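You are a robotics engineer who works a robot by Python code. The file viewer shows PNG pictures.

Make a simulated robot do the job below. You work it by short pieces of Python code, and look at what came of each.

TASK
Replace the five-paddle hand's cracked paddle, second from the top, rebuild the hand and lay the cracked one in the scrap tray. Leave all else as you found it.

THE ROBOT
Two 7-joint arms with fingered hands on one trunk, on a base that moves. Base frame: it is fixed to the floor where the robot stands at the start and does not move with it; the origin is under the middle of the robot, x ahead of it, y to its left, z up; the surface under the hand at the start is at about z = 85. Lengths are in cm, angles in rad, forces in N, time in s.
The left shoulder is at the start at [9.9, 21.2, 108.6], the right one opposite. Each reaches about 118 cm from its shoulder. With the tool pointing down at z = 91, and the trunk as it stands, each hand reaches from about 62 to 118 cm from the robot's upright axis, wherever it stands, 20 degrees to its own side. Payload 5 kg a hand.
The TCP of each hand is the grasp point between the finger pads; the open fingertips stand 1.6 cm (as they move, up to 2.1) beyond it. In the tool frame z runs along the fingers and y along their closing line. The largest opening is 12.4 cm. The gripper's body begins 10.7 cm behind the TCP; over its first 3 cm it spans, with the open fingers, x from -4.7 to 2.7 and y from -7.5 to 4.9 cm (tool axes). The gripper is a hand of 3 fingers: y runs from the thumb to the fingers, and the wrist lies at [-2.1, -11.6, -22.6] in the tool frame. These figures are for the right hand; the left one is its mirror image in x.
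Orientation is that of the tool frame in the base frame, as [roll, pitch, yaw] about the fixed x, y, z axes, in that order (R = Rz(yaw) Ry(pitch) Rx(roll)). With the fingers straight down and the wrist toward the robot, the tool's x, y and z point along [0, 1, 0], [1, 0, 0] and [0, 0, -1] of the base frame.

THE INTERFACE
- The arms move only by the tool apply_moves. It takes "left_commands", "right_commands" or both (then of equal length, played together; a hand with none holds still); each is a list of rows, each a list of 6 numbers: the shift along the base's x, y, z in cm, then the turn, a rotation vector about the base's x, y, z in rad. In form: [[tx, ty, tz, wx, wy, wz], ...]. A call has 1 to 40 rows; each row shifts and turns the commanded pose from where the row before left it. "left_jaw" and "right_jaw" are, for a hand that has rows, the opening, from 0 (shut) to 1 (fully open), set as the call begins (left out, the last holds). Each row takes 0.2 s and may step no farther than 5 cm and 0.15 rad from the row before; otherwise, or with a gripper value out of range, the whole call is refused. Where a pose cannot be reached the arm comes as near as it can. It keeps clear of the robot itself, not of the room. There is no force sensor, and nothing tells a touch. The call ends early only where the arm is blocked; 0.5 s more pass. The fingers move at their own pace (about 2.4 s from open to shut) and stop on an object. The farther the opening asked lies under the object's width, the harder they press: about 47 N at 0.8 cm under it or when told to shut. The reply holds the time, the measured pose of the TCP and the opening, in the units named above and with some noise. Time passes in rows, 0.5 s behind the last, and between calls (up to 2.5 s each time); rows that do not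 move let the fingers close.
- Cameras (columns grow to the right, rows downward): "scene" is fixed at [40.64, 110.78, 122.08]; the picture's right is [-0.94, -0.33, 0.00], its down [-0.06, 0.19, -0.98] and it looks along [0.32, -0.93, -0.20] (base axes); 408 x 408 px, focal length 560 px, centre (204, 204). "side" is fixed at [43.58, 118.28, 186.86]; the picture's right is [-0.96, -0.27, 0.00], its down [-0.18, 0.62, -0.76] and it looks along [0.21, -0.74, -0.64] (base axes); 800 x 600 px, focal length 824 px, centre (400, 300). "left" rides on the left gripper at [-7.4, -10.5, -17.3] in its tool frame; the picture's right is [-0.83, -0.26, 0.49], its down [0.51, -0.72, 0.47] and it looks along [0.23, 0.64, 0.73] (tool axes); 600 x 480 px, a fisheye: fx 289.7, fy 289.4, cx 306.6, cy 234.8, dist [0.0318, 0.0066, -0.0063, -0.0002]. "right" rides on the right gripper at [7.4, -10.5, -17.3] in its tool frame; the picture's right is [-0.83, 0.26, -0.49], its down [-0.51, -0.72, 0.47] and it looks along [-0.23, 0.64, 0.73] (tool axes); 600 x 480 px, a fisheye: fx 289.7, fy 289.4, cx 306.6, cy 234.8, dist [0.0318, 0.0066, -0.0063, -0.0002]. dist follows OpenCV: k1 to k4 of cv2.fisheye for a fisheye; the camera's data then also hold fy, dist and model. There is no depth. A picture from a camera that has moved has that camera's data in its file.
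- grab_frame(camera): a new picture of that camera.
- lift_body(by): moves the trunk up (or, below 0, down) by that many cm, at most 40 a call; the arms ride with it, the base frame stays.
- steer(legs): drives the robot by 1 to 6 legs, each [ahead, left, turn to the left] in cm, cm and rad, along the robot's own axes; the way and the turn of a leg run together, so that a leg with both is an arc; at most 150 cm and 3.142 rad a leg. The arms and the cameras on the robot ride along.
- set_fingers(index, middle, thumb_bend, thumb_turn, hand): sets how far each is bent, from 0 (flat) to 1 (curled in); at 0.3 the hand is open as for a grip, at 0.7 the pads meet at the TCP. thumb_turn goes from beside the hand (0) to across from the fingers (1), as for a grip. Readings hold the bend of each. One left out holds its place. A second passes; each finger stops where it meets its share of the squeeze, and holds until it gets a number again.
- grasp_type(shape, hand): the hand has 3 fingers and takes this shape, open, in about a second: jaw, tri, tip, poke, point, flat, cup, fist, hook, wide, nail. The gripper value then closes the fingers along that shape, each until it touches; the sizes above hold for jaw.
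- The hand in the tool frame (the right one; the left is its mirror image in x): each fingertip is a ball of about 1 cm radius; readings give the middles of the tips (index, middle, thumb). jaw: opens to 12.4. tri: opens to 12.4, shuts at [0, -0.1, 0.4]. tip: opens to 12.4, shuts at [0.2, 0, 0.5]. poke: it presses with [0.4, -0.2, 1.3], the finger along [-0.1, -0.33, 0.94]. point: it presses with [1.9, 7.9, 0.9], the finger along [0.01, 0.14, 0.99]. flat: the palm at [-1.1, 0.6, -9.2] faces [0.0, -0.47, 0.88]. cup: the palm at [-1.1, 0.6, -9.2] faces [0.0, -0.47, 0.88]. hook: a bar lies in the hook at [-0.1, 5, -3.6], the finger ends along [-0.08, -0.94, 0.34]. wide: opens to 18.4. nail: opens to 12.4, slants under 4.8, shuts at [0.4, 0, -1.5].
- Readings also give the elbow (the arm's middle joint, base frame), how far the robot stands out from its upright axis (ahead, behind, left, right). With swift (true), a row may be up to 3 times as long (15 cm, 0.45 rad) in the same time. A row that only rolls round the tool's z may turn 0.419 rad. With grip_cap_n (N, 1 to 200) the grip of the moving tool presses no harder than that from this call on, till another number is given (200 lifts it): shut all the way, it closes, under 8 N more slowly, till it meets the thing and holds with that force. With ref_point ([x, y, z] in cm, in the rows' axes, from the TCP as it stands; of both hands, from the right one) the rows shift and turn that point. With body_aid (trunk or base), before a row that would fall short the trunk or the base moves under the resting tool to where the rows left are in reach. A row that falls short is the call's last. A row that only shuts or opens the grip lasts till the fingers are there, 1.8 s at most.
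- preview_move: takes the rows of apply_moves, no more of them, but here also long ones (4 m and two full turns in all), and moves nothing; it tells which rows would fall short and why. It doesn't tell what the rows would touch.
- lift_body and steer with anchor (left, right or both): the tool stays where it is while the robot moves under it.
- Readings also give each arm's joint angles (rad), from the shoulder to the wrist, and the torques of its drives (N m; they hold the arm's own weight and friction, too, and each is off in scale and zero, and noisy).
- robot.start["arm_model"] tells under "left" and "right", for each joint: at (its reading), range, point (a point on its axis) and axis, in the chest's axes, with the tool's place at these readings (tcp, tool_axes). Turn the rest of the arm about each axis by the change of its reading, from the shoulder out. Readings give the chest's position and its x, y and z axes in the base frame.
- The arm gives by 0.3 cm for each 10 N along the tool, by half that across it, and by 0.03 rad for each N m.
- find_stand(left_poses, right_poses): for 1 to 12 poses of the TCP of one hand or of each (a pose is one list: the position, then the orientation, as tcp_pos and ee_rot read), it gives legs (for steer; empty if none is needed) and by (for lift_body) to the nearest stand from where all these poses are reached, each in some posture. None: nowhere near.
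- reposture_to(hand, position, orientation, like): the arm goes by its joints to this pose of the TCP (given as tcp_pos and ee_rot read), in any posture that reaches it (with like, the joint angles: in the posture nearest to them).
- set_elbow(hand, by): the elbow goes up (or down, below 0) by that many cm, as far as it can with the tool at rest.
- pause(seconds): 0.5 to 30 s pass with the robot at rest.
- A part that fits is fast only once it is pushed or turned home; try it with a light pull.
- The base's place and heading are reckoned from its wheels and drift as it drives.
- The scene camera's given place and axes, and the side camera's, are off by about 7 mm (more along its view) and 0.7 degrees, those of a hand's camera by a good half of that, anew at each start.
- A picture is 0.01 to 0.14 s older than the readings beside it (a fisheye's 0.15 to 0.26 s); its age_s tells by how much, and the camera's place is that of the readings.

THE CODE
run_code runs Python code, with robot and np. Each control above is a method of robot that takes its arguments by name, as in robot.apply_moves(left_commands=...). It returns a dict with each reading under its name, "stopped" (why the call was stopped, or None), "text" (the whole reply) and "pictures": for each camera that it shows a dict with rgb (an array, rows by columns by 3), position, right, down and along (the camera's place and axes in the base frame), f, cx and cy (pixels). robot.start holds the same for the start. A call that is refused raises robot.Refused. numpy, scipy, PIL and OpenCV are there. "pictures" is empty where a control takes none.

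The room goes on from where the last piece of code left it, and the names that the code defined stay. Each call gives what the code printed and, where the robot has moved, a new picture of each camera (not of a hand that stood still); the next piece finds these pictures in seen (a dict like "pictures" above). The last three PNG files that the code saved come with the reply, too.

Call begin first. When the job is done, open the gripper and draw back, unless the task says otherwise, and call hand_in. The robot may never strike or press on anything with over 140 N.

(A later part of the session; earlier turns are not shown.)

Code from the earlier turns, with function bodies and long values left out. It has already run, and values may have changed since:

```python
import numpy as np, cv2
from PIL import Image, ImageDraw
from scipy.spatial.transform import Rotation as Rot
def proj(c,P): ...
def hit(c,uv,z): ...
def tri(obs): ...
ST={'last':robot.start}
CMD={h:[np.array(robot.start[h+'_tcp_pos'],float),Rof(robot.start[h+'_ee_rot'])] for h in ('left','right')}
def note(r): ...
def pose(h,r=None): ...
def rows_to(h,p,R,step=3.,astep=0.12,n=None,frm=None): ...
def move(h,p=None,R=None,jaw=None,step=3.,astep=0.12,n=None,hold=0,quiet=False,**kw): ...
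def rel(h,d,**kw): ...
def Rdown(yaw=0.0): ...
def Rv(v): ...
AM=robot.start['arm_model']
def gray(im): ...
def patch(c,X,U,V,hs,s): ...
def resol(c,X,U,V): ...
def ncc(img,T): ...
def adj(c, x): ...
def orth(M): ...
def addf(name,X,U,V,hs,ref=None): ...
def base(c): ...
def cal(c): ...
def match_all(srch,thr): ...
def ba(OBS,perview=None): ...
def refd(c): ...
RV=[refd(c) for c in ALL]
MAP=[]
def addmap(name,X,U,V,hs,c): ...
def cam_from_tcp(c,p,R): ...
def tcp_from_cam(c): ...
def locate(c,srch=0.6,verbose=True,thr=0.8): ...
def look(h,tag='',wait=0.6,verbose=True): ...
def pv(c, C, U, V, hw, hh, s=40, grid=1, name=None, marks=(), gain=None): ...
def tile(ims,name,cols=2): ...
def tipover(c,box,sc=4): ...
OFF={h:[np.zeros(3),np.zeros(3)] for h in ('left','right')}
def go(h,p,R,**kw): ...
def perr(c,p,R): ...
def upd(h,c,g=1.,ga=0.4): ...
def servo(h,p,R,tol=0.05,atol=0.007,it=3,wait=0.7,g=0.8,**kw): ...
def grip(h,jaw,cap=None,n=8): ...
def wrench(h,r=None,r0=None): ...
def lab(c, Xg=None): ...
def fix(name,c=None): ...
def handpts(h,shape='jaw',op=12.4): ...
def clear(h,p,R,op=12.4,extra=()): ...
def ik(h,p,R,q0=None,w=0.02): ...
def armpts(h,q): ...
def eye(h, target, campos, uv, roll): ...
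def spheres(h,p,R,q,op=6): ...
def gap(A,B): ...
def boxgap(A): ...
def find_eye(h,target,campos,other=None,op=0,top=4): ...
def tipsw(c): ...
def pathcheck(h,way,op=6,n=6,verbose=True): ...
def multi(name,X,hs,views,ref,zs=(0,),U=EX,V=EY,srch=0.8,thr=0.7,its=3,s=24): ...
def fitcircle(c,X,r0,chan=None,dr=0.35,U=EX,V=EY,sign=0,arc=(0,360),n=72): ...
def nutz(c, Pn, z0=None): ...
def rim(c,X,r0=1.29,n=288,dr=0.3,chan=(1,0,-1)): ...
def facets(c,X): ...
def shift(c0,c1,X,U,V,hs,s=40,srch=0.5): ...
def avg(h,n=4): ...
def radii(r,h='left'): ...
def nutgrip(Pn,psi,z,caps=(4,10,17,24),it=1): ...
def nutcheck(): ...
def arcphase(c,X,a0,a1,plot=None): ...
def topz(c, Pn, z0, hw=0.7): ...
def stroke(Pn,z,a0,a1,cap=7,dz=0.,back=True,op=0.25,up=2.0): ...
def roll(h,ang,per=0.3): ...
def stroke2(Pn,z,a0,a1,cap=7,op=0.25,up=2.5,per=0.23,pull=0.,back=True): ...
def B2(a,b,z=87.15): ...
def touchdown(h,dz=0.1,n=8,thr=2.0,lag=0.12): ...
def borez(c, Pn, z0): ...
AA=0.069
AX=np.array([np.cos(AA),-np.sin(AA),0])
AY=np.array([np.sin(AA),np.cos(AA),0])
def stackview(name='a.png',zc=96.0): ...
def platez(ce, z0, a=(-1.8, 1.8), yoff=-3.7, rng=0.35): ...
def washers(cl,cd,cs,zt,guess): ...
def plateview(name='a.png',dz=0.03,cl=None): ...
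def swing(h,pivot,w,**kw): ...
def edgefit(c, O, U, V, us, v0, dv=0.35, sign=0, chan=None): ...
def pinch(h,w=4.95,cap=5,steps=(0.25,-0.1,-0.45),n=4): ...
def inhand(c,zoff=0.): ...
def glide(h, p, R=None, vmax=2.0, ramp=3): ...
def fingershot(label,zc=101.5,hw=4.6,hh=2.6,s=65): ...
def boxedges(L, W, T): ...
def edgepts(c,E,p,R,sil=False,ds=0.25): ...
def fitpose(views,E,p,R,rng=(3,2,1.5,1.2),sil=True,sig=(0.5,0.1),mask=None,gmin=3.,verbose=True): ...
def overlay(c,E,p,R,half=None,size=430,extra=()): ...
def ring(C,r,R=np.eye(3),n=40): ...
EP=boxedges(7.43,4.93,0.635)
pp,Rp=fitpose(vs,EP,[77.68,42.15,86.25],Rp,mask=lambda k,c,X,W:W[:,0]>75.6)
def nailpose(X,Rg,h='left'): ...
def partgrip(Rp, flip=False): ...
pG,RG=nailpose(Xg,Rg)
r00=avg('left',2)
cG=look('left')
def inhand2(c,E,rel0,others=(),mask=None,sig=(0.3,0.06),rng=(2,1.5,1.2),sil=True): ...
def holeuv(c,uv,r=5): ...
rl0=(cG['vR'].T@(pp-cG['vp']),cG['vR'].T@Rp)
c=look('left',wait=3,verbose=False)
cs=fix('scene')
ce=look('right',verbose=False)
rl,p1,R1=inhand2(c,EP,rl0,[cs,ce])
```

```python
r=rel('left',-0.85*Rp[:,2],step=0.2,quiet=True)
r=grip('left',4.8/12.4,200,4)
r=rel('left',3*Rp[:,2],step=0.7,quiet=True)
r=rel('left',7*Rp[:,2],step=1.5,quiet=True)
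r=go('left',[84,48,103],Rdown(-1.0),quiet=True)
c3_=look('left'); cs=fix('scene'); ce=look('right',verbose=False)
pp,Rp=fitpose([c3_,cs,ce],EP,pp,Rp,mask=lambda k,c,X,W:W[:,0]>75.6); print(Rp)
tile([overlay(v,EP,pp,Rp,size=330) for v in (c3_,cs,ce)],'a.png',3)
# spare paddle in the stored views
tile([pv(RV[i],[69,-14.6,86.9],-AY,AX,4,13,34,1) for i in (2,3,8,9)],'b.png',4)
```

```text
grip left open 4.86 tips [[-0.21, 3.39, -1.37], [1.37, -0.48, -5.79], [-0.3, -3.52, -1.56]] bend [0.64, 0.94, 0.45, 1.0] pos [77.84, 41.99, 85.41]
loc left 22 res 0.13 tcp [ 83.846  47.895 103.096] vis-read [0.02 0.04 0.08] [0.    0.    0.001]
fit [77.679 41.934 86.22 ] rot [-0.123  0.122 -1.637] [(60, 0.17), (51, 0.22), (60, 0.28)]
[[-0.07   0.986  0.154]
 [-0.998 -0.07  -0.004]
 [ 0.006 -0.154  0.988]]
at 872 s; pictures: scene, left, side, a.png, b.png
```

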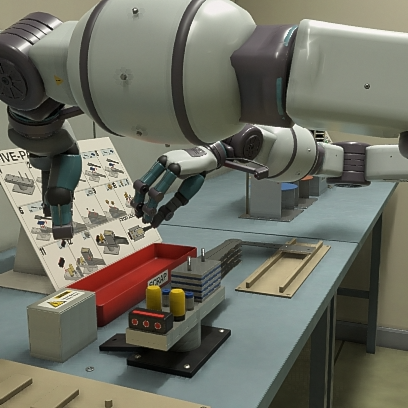

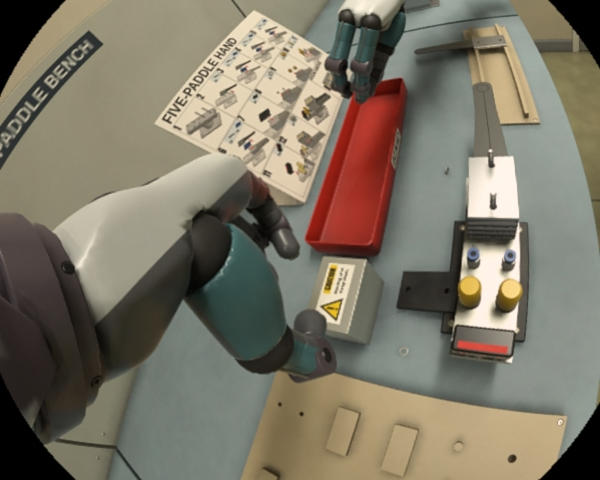

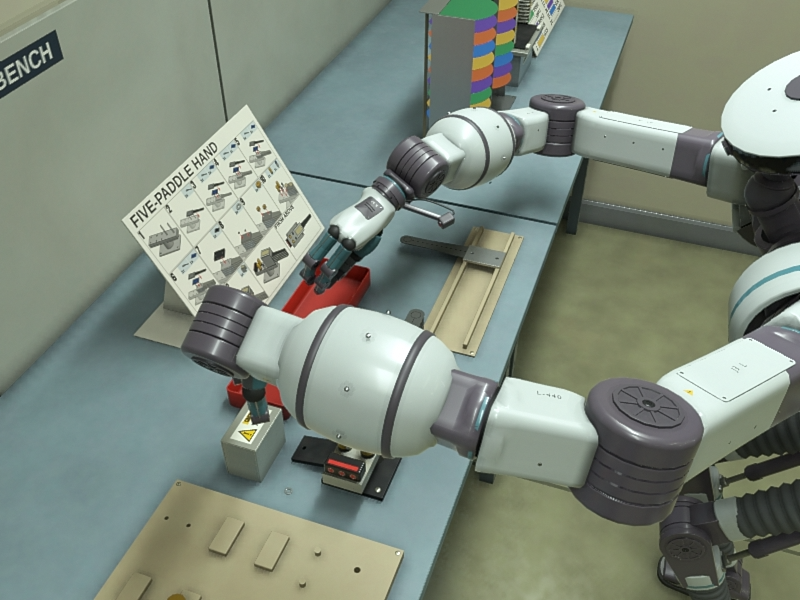

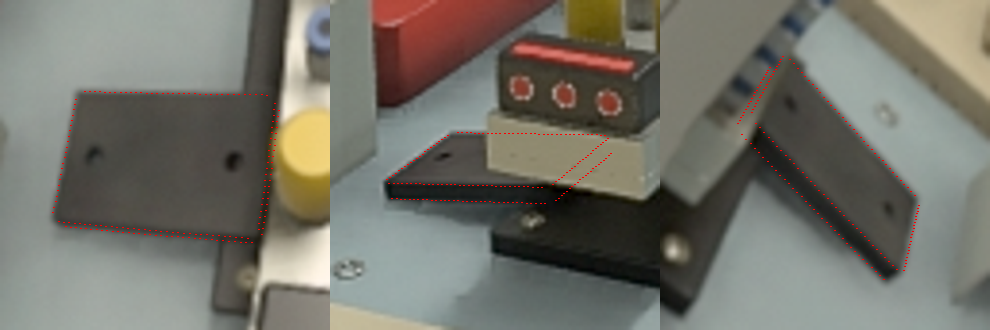

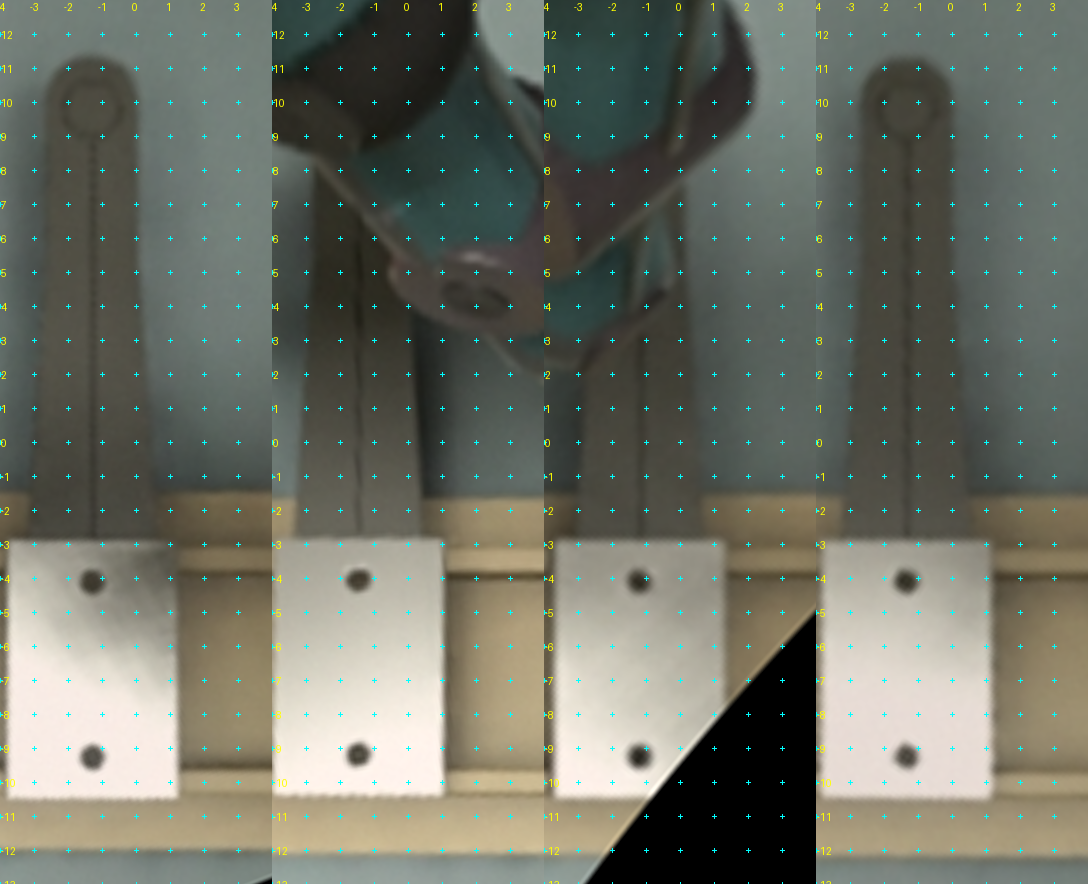

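```python
sd=fix('side'); sc=fix('scene'); cl=look('left'); cr=look('right')
Image.fromarray(sd['rgb']).save('a.png')
tile([Image.fromarray(cl['rgb']),Image.fromarray(cr['rgb'])],'b.png')
Image.fromarray(sc['rgb']).resize((816,816),Image.BICUBIC).save('c.png')
```

```text
loc left 22 res 0.15 tcp [ 83.856  47.883 103.078] vis-read [0.04 0.03 0.07] [0. 0. 0.]
loc right 7 res 0.12 tcp [84.733 17.722 99.427] vis-read [-0.02 -0.01 -0.17] [-0.001  0.     0.004]
at 873 s; pictures: scene, side, a.png, b.png, c.png
```

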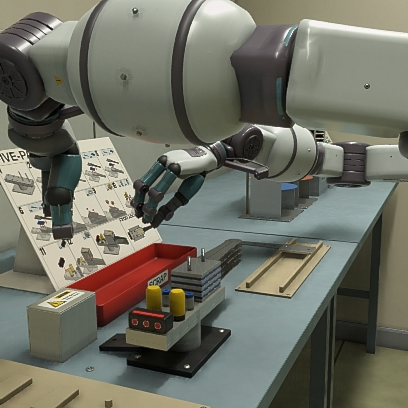

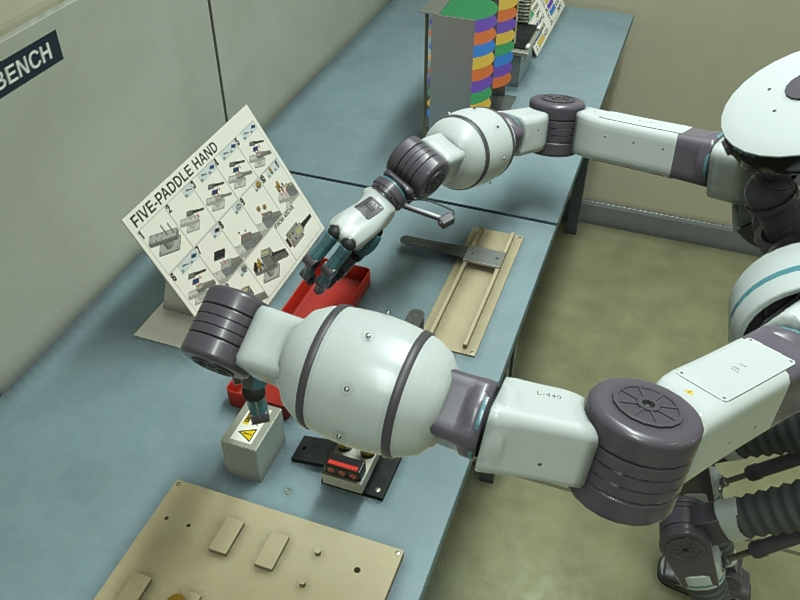

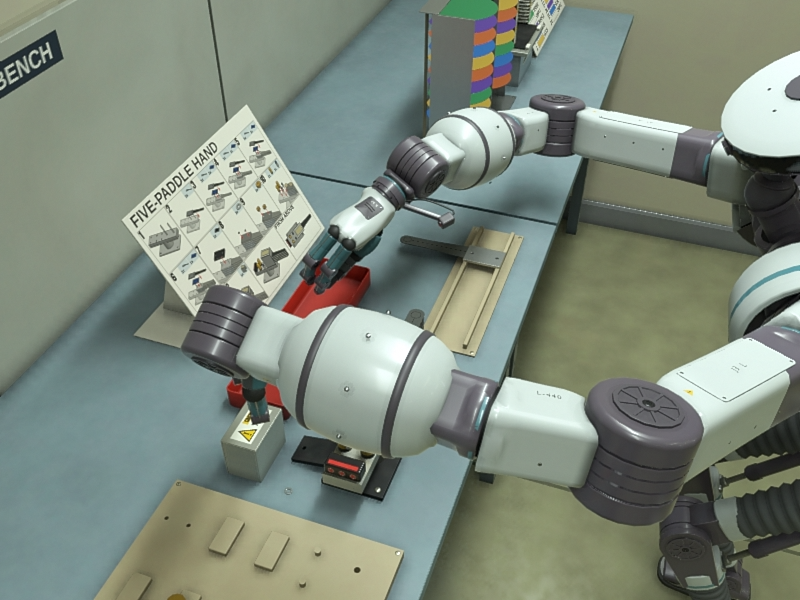

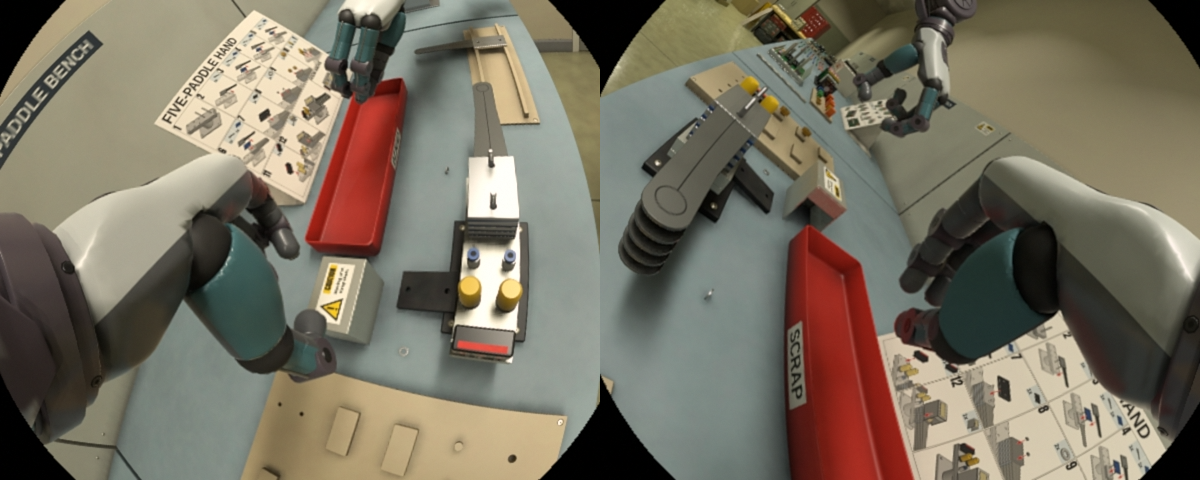

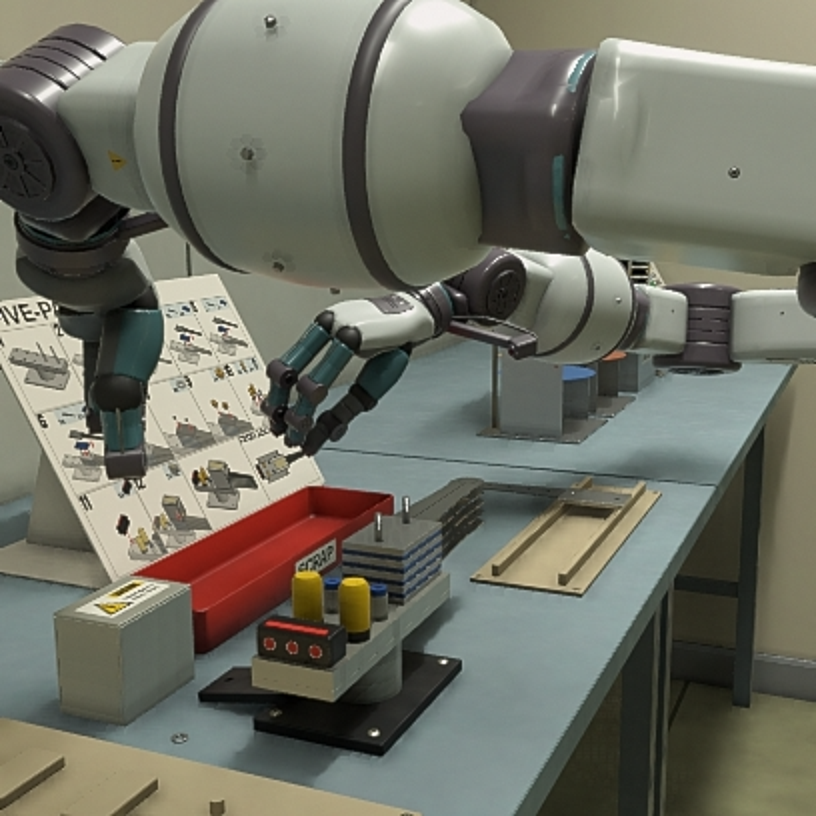

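```python
p0,R0=pose('right')
way=[(p0+[0,-5,10],R0),((70,-8,108),Rdown(1.5)),((62.4,-12.9,97),Rdown(1.5))]
pathcheck('right',way,op=7)
rows=[];frm=CMD['right']
for p,R in way:
    rows+=rows_to('right',p,R,4.5,0.14,frm=frm); frm=[np.array(p,float),R]
print(len(rows)); print(robot.preview_move(right_commands=[[float(x) for x in q] for q in rows])['text'])
print([ (f['name'],np.round(f['X'],1).tolist()) for f in MAP])
print(AM['right']['range'])
```

```text
leg box 8.5 other 19.3 ik 0.00 [ 2.17  0.53 -1.23  1.68  1.35 -0.7  -0.11]
  leg box 12.0 other 26.8 ik 0.00 [ 2.28  0.77 -1.22  1.73  2.   -1.39 -0.47]
  leg box 8.0 other 28.3 ik 0.00 [ 2.13  0.99 -1.24  2.02  1.95 -1.25 -0.48]
13
every row is in reach
right fingertips at the last pose, as now bent (base frame): [[61.7, -11.2, 96.4], [64.0, -11.4, 96.4], [62.2, -14.5, 96.5]]
[('sh5_4', [113.0, 20.3, 108.3]), ('sh5_11', [109.6, 20.5, 102.5]), ('sh5_19', [105.8, 20.7, 95.9]), ('sh5_26', [102.5, 20.8, 90.1]), ('sh13_4', [112.4, 12.6, 108.4]), ('sh13_11', [109.1, 12.7, 102.6]), ('sh13_19', [105.3, 13.0, 96.0]), ('sh13_26', [101.9, 13.1, 90.2]), ('sh21_11', [108.5, 5.1, 102.6]), ('sh21_19', [104.8, 5.2, 96.0]), ('sh21_26', [101.4, 5.5, 90.3]), ('sh29_19', [104.2, -2.2, 96.1]), ('sh29_26', [100.9, -2.1, 90.4]), ('sh37_19', [103.7, -9.9, 96.2]), ('sh37_26', [100.3, -9.8, 90.3]), ('lab1', [69.7, 36.1, 99.6]), ('lab2', [69.8, 32.7, 99.6]), ('pb0', [65.7, 60.1, 86.5]), ('pb1', [66.0, 65.7, 86.5]), ('pb2', [66.5, 71.1, 86.5]), ('pb3', [66.9, 76.5, 86.5]), ('pb4', [90.9, 59.9, 86.6]), ('pb5', [94.4, 59.6, 86.6]), ('pb6', [61.0, 56.1, 86.5]), ('pb7', [62.7, 79.7, 86.4]), ('bs0', [66.3, 46.1, 85.9]), ('bs1', [65.5, 33.5, 85.9]), ('rk0', [68.6, 12.4, 85.5]), ('rk1', [59.2, 13.1, 85.4]), ('cov', [86.7, 44.2, 92.6]), ('scrap0', [83.6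, 19.9, 87.2]), ('scrap1', [83.4, 16.1, 87.2]), ('pb1b', [66.0, 65.7, 86.5]), ('pb2b', [66.5, 71.1, 86.5]), ('pb3b', [66.9, 76.5, 86.5]), ('pb4b', [90.9, 59.9, 86.6]), ('pb5b', [94.4, 59.6, 86.6]), ('pb6b', [61.0, 56.1, 86.5])]
[[-1.15192, 2.96706], [-0.40143, 2.56563], [-2.56563, 2.56563], [0.03491, 2.51327], [-2.86234, 2.86234], [-2.00713, 2.00713], [-3.00197, 3.00197]]
at 873 s; pictures: scene, side
```

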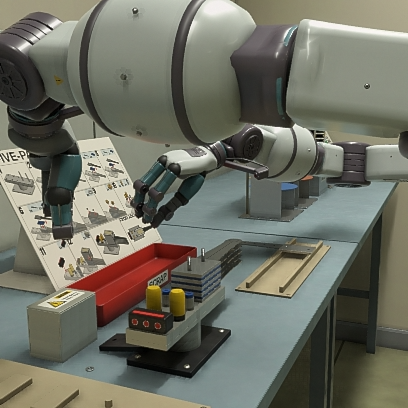

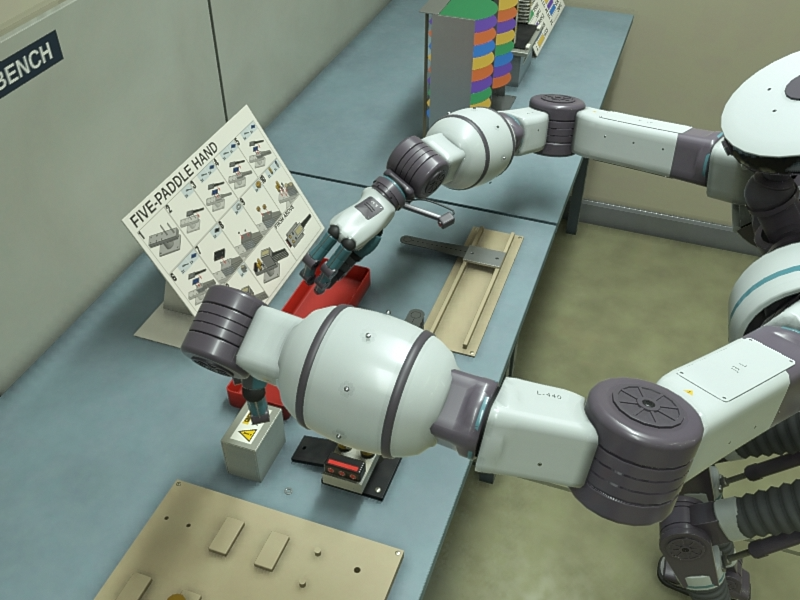

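```python
move('right',*way[0]); move('right',*way[1]); k1=look('right',wait=0.8)
note(robot.grasp_type(shape='tri',hand='right')); grip('right',7/12.4,200,n=6)
move('right',[66,-4,98],Rdown(1.5)); k2=look('right',wait=0.8)
move('right',*way[2]); k3=look('right',wait=0.8)
tile([Image.fromarray(k['rgb']) for k in (k1,k2,k3)],'a.png')
```

```text
right t 874.8 pos [ 84.68  12.86 109.41] rpy [2.601, 0.324, 2.688] open 1.25 err [-0.07  0.13 -0.19] [0. 0. 0.]
right t 877.0 pos [ 69.94  -7.92 107.72] rpy [3.137, 0.001, 3.067] open 1.25 err [-0.06  0.08 -0.28] [ 0.005 -0.001 -0.004]
loc right 7 res 0.08 tcp [ 70.042  -7.9   107.732] vis-read [0.07 0.01 0.  ] [-0.001 -0.003  0.001]
grip right open 6.97 tips [[1.24, 4.34, 0.48], [-1.27, 4.44, 0.54], [0.03, -4.59, 0.42]] bend [0.47, 0.48, 0.48, 1.0] pos [69.97, -7.91, 107.73]
right t 882.4 pos [66.05 -3.79 97.99] rpy [3.141, -0.003, 3.066] open 6.98 err [ 0.05  0.21 -0.01] [ 0.001  0.003 -0.005]
loc right 3 res 0.09 tcp [66.042 -3.901 97.833] vis-read [-0.04 -0.12 -0.16] [-0.003  0.     0.   ]
right t 885.1 pos [ 62.34 -12.87  96.7 ] rpy [3.139, -0.003, 3.066] open 6.98 err [-0.06  0.03 -0.3 ] [ 0.003  0.003 -0.005]
loc right 0 res 0.00 tcp [ 62.33 -12.86  96.7 ] vis-read [ 0. -0.  0.] [-0. -0. -0.]
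at 886 s; pictures: scene, right, side, a.png
```

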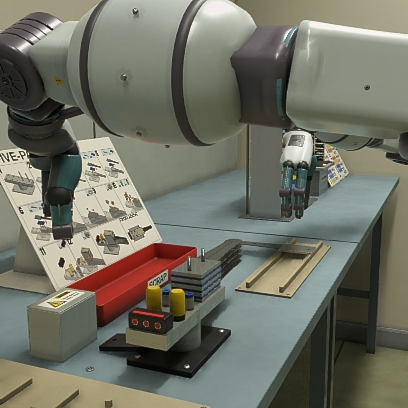

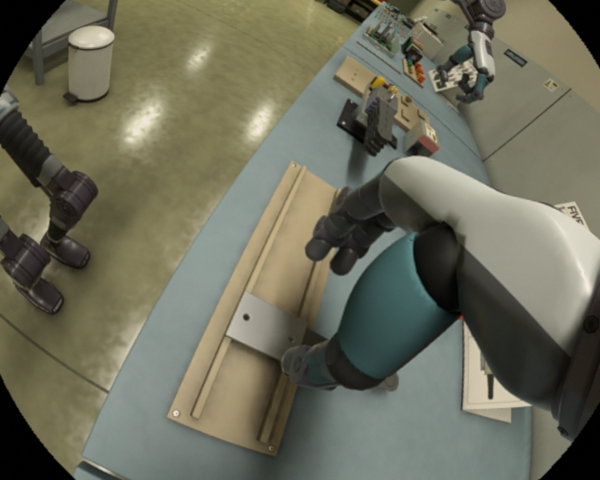

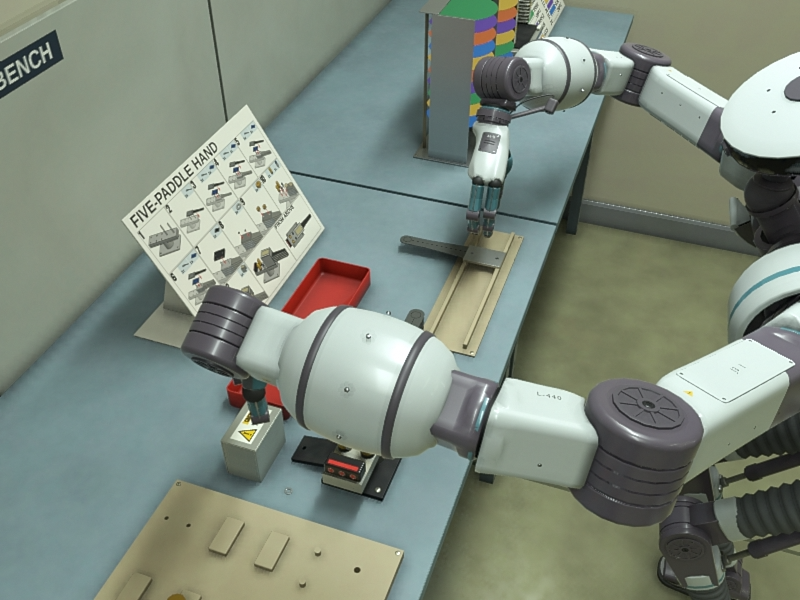

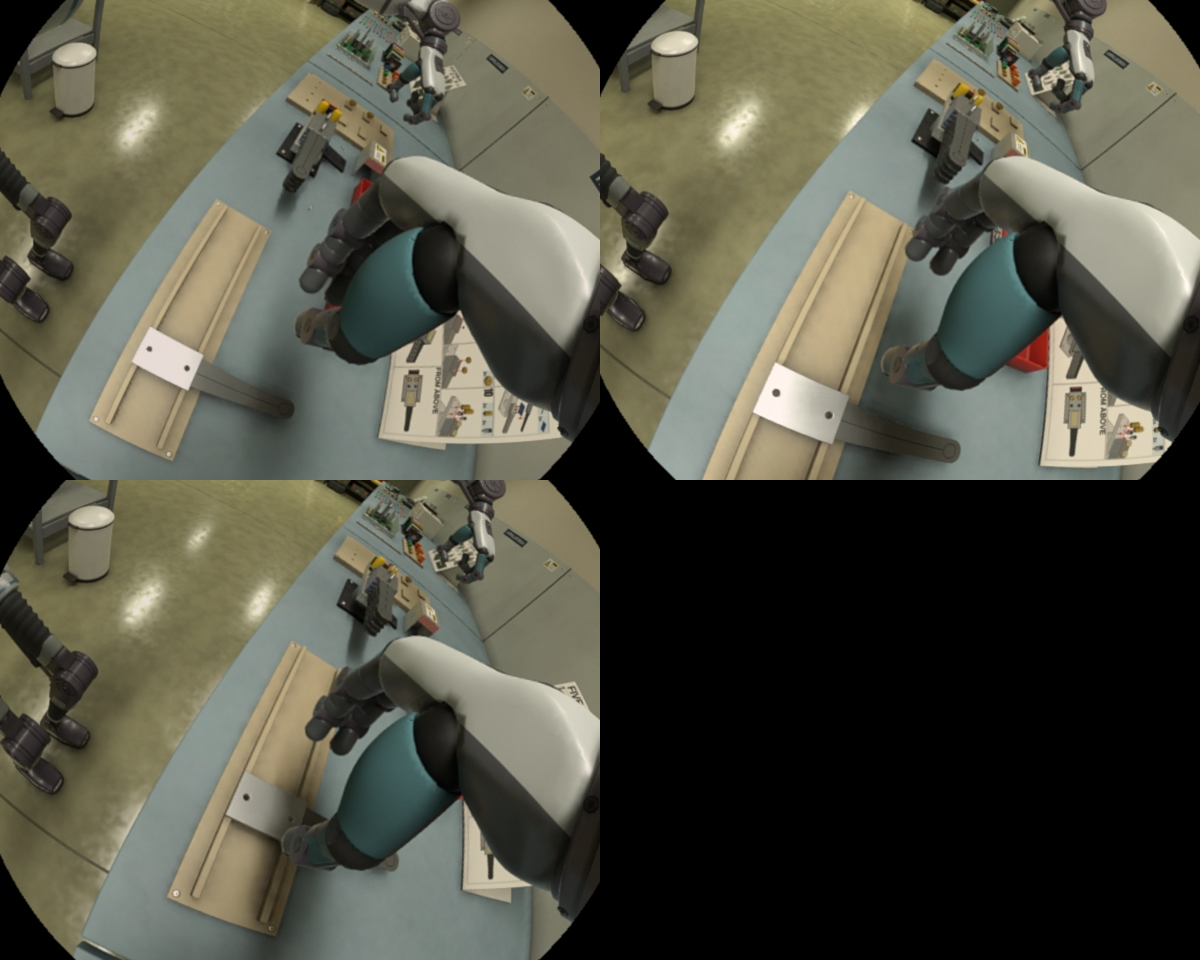

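```python
RK=Rv([0,0,np.pi/2-AA])   # part frame on rack: y(part) = -AX ; blade toward -y(part)
sd=fix('side')
print(EP[:2])
ps,Rs=fitpose([k1,k2,k3],EP,[62.4,-12.9,87.1],RK,rng=(5,3,2,1.5,1.2),sig=(1,0.1))
tile([overlay(k,EP,ps,Rs) for k in (k1,k2,k3,sd)],'a.png')
tile([pv(k,[63,-13,85.5],AX,AY,8,14,s=24) for k in (k1,k2,k3)],'b.png',3)
```

```text
[((2.465, -3.715, 0), (2.465, 3.715, 0), [(0, 0, 1), (1, 0, 0)]), ((-2.465, 3.715, 0), (2.465, 3.715, 0), [(0, 0, 1), (0, 1, 0)])]
fit [ 62.453 -12.639  87.396] rot [-0.087  0.119  1.493] [(88, 0.17), (88, 0.12), (76, 0.34)]
at 886 s; pictures: a.png, b.png
```

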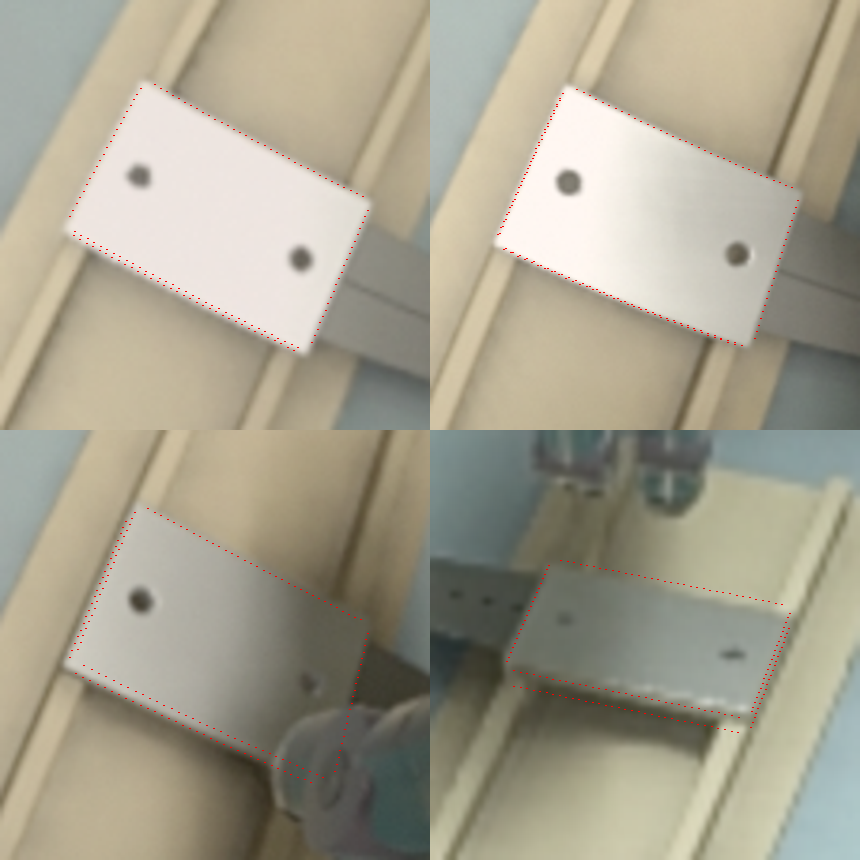

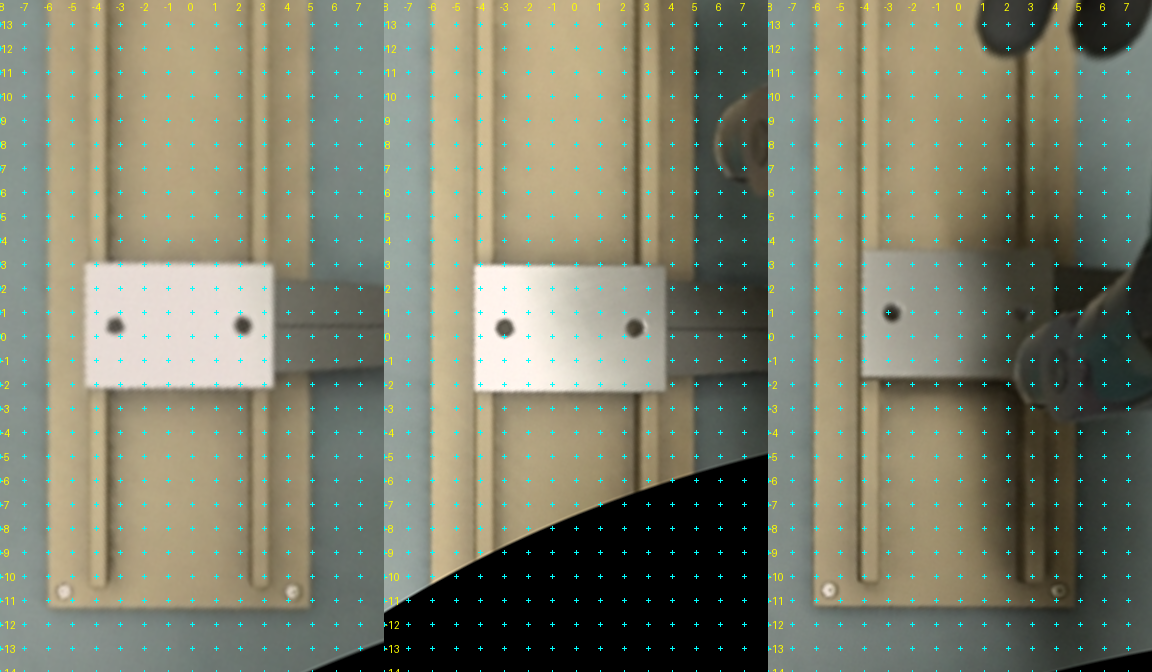

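```python
O=np.array([63,-13,85.45])
for nm,(a,b) in dict(rk2=(-5.35,-10.6),rk3=(4.15,-10.6)).items():
    X=O+a*AX+b*AY
    obs=[(k,holeuv(k,proj(k,X),3)) for k in (k1,)]
    addmap(nm,X,AX,AY,1.0,k1)
print([(f['name'],f['s'],f['hs']) for f in MAP[-3:]])
k3=locate(k3);k2=locate(k2)
ps,Rs=fitpose([k1,k2,k3],EP,[62.45,-12.7,87.2],RK,rng=(3,2,1.5,1.2),sig=(1,[1e-4,1e-4,.1]))
for s in (1,-1):
    X=ps+Rs@[0,s*2.54,0]
    obs=[(k,holeuv(k,proj(k,X),5)) for k in ((k1,k2,k3) if s>0 else (k1,k2))]
    print(tri(obs),[np.round(hit(k,uv,87.1),2) for k,uv in obs])
tile([overlay(k,EP,ps,Rs) for k in (k1,k2,k3,sd)],'a.png')
tile([pv(k,[62.45,-12.7,z],AX,AY,7,13,s=24) for z in (86.5,) for k in (k1,k2,k3)],'b.png',3)
```

```text
[('pb6b', 16, 1.0), ('rk2', 16, 1.0), ('rk3', 16, 1.0)]
loc right 1 res 0.04 tcp [ 62.425 -12.932  96.712] vis-read [ 0.1  -0.07  0.01] [-0.001 -0.001  0.001]
loc right 3 res 0.09 tcp [66.042 -3.901 97.833] vis-read [-0.04 -0.12 -0.16] [-0.003  0.     0.   ]
fit [ 62.459 -12.694  87.299] rot [-0.     0.     1.498] [(88, 0.16), (88, 0.13), (72, 0.96)]
(array([ 59.921, -12.526,  87.159]), [array([ 0.2, -0.2]), array([-0. ,  0.4]), array([-0.2, -0.2])]) [array([ 59.9 , -12.55,  87.1 ]), array([ 59.92, -12.49,  87.1 ]), array([ 59.96, -12.51,  87.1 ])]
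(array([ 65.008, -12.861,  87.116]), [array([ 0.2, -0.1]), array([-0.2,  0.2])]) [array([ 64.99, -12.88,  87.1 ]), array([ 65.03, -12.84,  87.1 ])]
at 886 s; pictures: a.png, b.png
```

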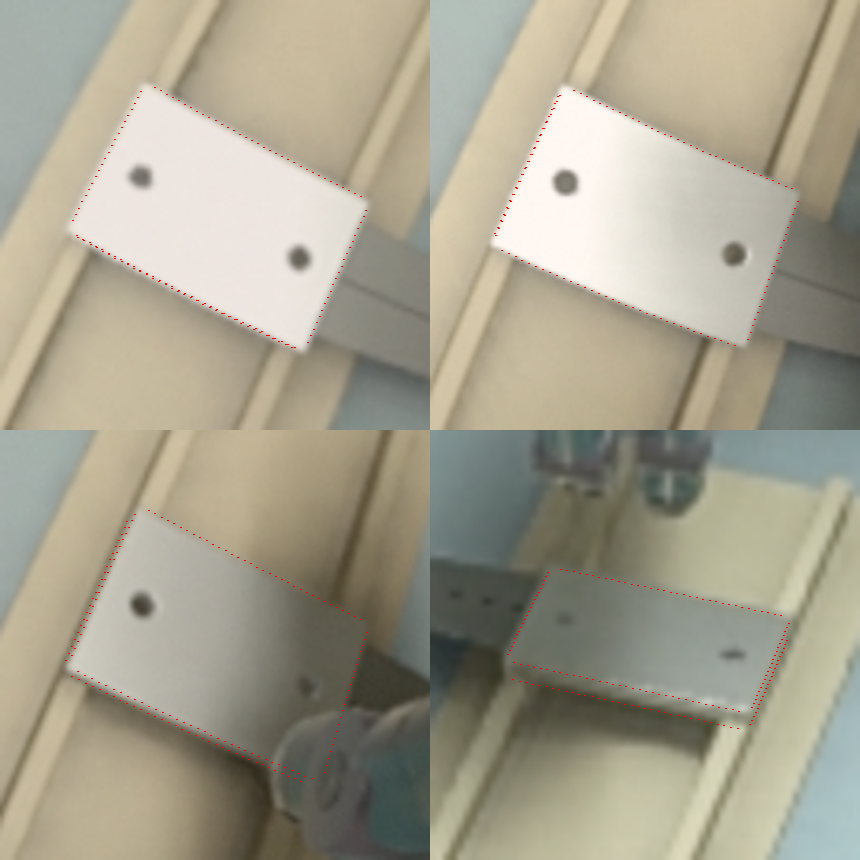

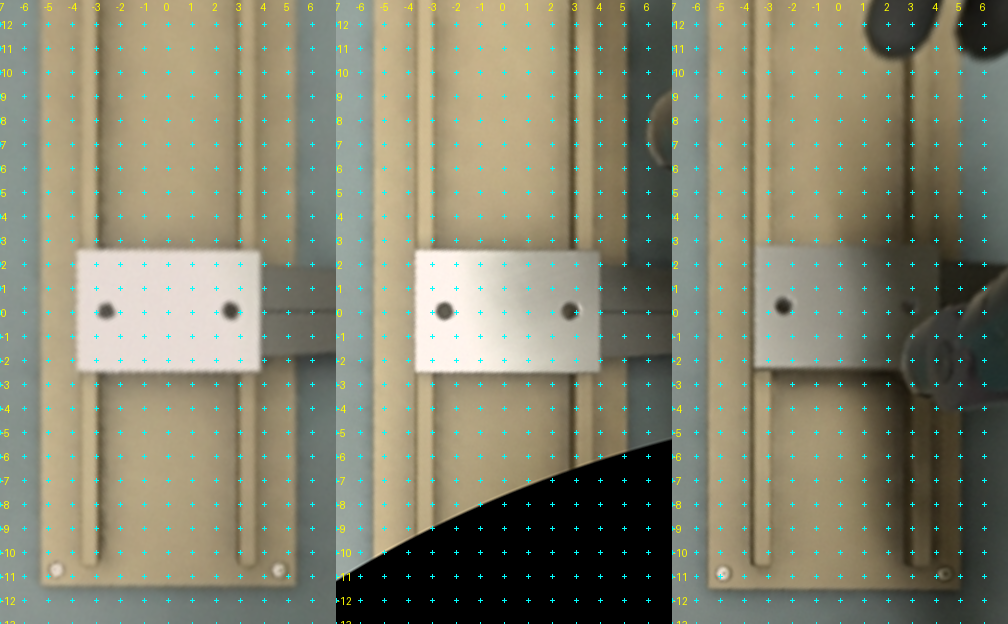

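```python
SP=np.array([62.465,-12.69,87.17]); RR=Rdown(np.pi/2-AA)
OFF['right']=[np.array([0.02,0.05,-0.25]),np.array([0.002,0.002,-0.004])]
c=servo('right',SP+[0,0,3.0],RR,it=1)
print([ (f['name'],np.round(proj(c,f['X'])),np.round(resol(c,f['X'],f['U'],f['V']),1)) for f in MAP if f['name'].startswith(('rk','bs'))])
X=SP+RK@[0,2.54,0]; print(hit(c,holeuv(c,proj(c,X),6),87.17),X)
Image.fromarray(c['rgb']).resize((1200,960),Image.BICUBIC).save('a.png')
```

```text
servo right n 1 err [ 0.192 -0.008 -0.048] [0.002 0.001 0.004] read-vis [-0.19 -0.   -0.02]
 servo right n 1 err [-0.032  0.022  0.125] [0.001 0.002 0.003] read-vis [-0.09  0.06 -0.02]
[('bs0', array([367.,  83.]), array([4.3, 1.2])), ('bs1', array([361., 102.]), array([5. , 1.7])), ('rk0', array([367., 173.]), array([6.8, 3.4])), ('rk1', array([313., 137.]), array([7.1, 3.7])), ('rk2', array([181., 421.]), array([14.7, 14. ])), ('rk3', array([300., 461.]), array([12.4, 11.2]))]
[ 59.969 -12.468  87.17 ] [ 59.931 -12.515  87.17 ]
at 889 s; pictures: scene, right, side, a.png
```

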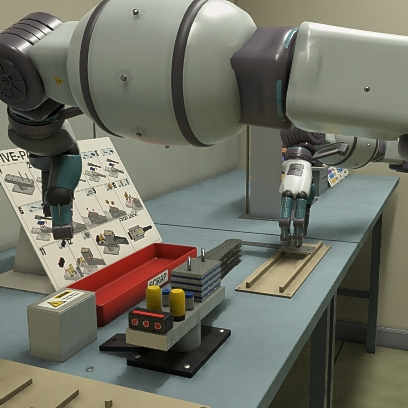

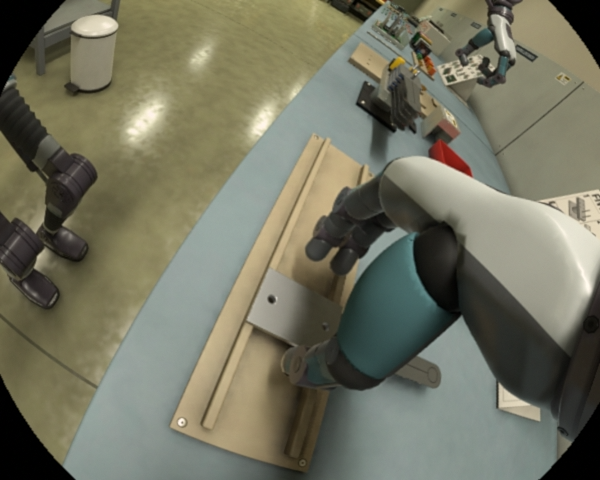

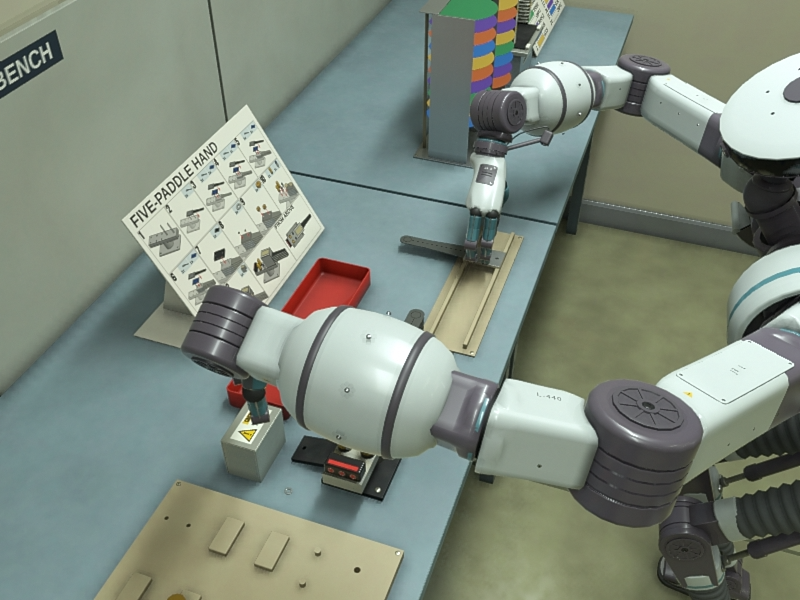

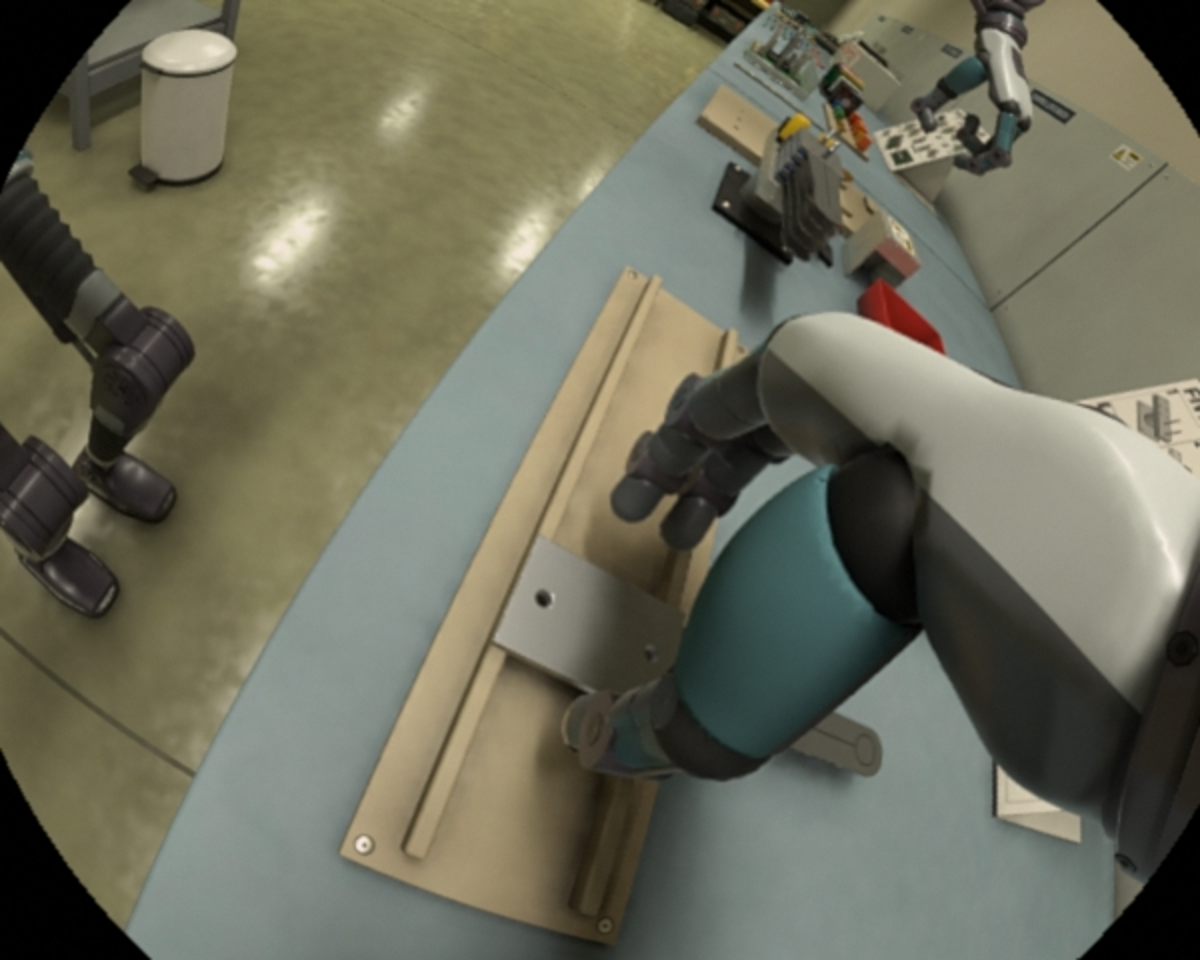

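```python
cRK=c
fm={f['name']:f for f in MAP}
addmap('rk1c',fm['rk1']['X'],AX,AY,1.3,c); addmap('rk3c',fm['rk3']['X'],AX,AY,0.7,c)
addmap('rk4',hit(c,(208,427),86.5),AX,AY,0.8,c); addmap('rk5',hit(c,(292,453),86.5),AX,AY,0.8,c)
addmap('bs1c',fm['bs1']['X'],AX,np.array([0,0,1.]),1.5,c)
grip('right',6.0/12.4,200,n=5)
c=servo('right',SP+[0,0,0.55],RR,it=1,step=0.7)
touchdown('right',dz=0.1,n=8,thr=2.0)
c=look('right')
Image.fromarray(c['rgb']).resize((1200,960),Image.BICUBIC).save('a.png')
```

```text
grip right open 5.95 tips [[1.21, 4.07, 0.51], [-1.34, 3.9, 0.46], [0.04, -4.1, 0.39]] bend [0.51, 0.51, 0.51, 1.0] pos [62.34, -12.61, 90.28]
 servo right n 4 err [-0.105  0.001  0.247] [0.001 0.002 0.003] read-vis [-0.06 -0.   -0.05]
 servo right n 4 err [0.054 0.004 0.05 ] [0.001 0.002 0.003] read-vis [-0.12  0.05  0.01]
  down [ 62.52 -12.69  87.68] lag -0.00 [-0.7 -0.6  0.9]
  down [ 62.52 -12.69  87.57] lag -0.01 [-1.2 -1.4  0.5]
  down [ 62.52 -12.69  87.47] lag -0.01 [-0.5 -0.8  0.5]
  down [ 62.52 -12.69  87.35] lag -0.03 [-1.1 -0.9  0.1]
  down [ 62.52 -12.69  87.24] lag -0.03 [-1.4 -1.   0.5]
  down [ 62.52 -12.69  87.21] lag 0.03 [-1.6 -1.  -0.7]
  down [ 62.52 -12.7   87.15] lag 0.08 [-2.7 -1.6 -2.7]
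  down [ 62.51 -12.67  87.18] lag 0.20 [-0.3 -0.3 -3.8]
loc right 4 res 0.07 tcp [ 62.52  -12.683  87.174] vis-read [ 0.15 -0.    0.02] [-0.002  0.     0.001]
at 904 s; pictures: scene, right, side, a.png
```

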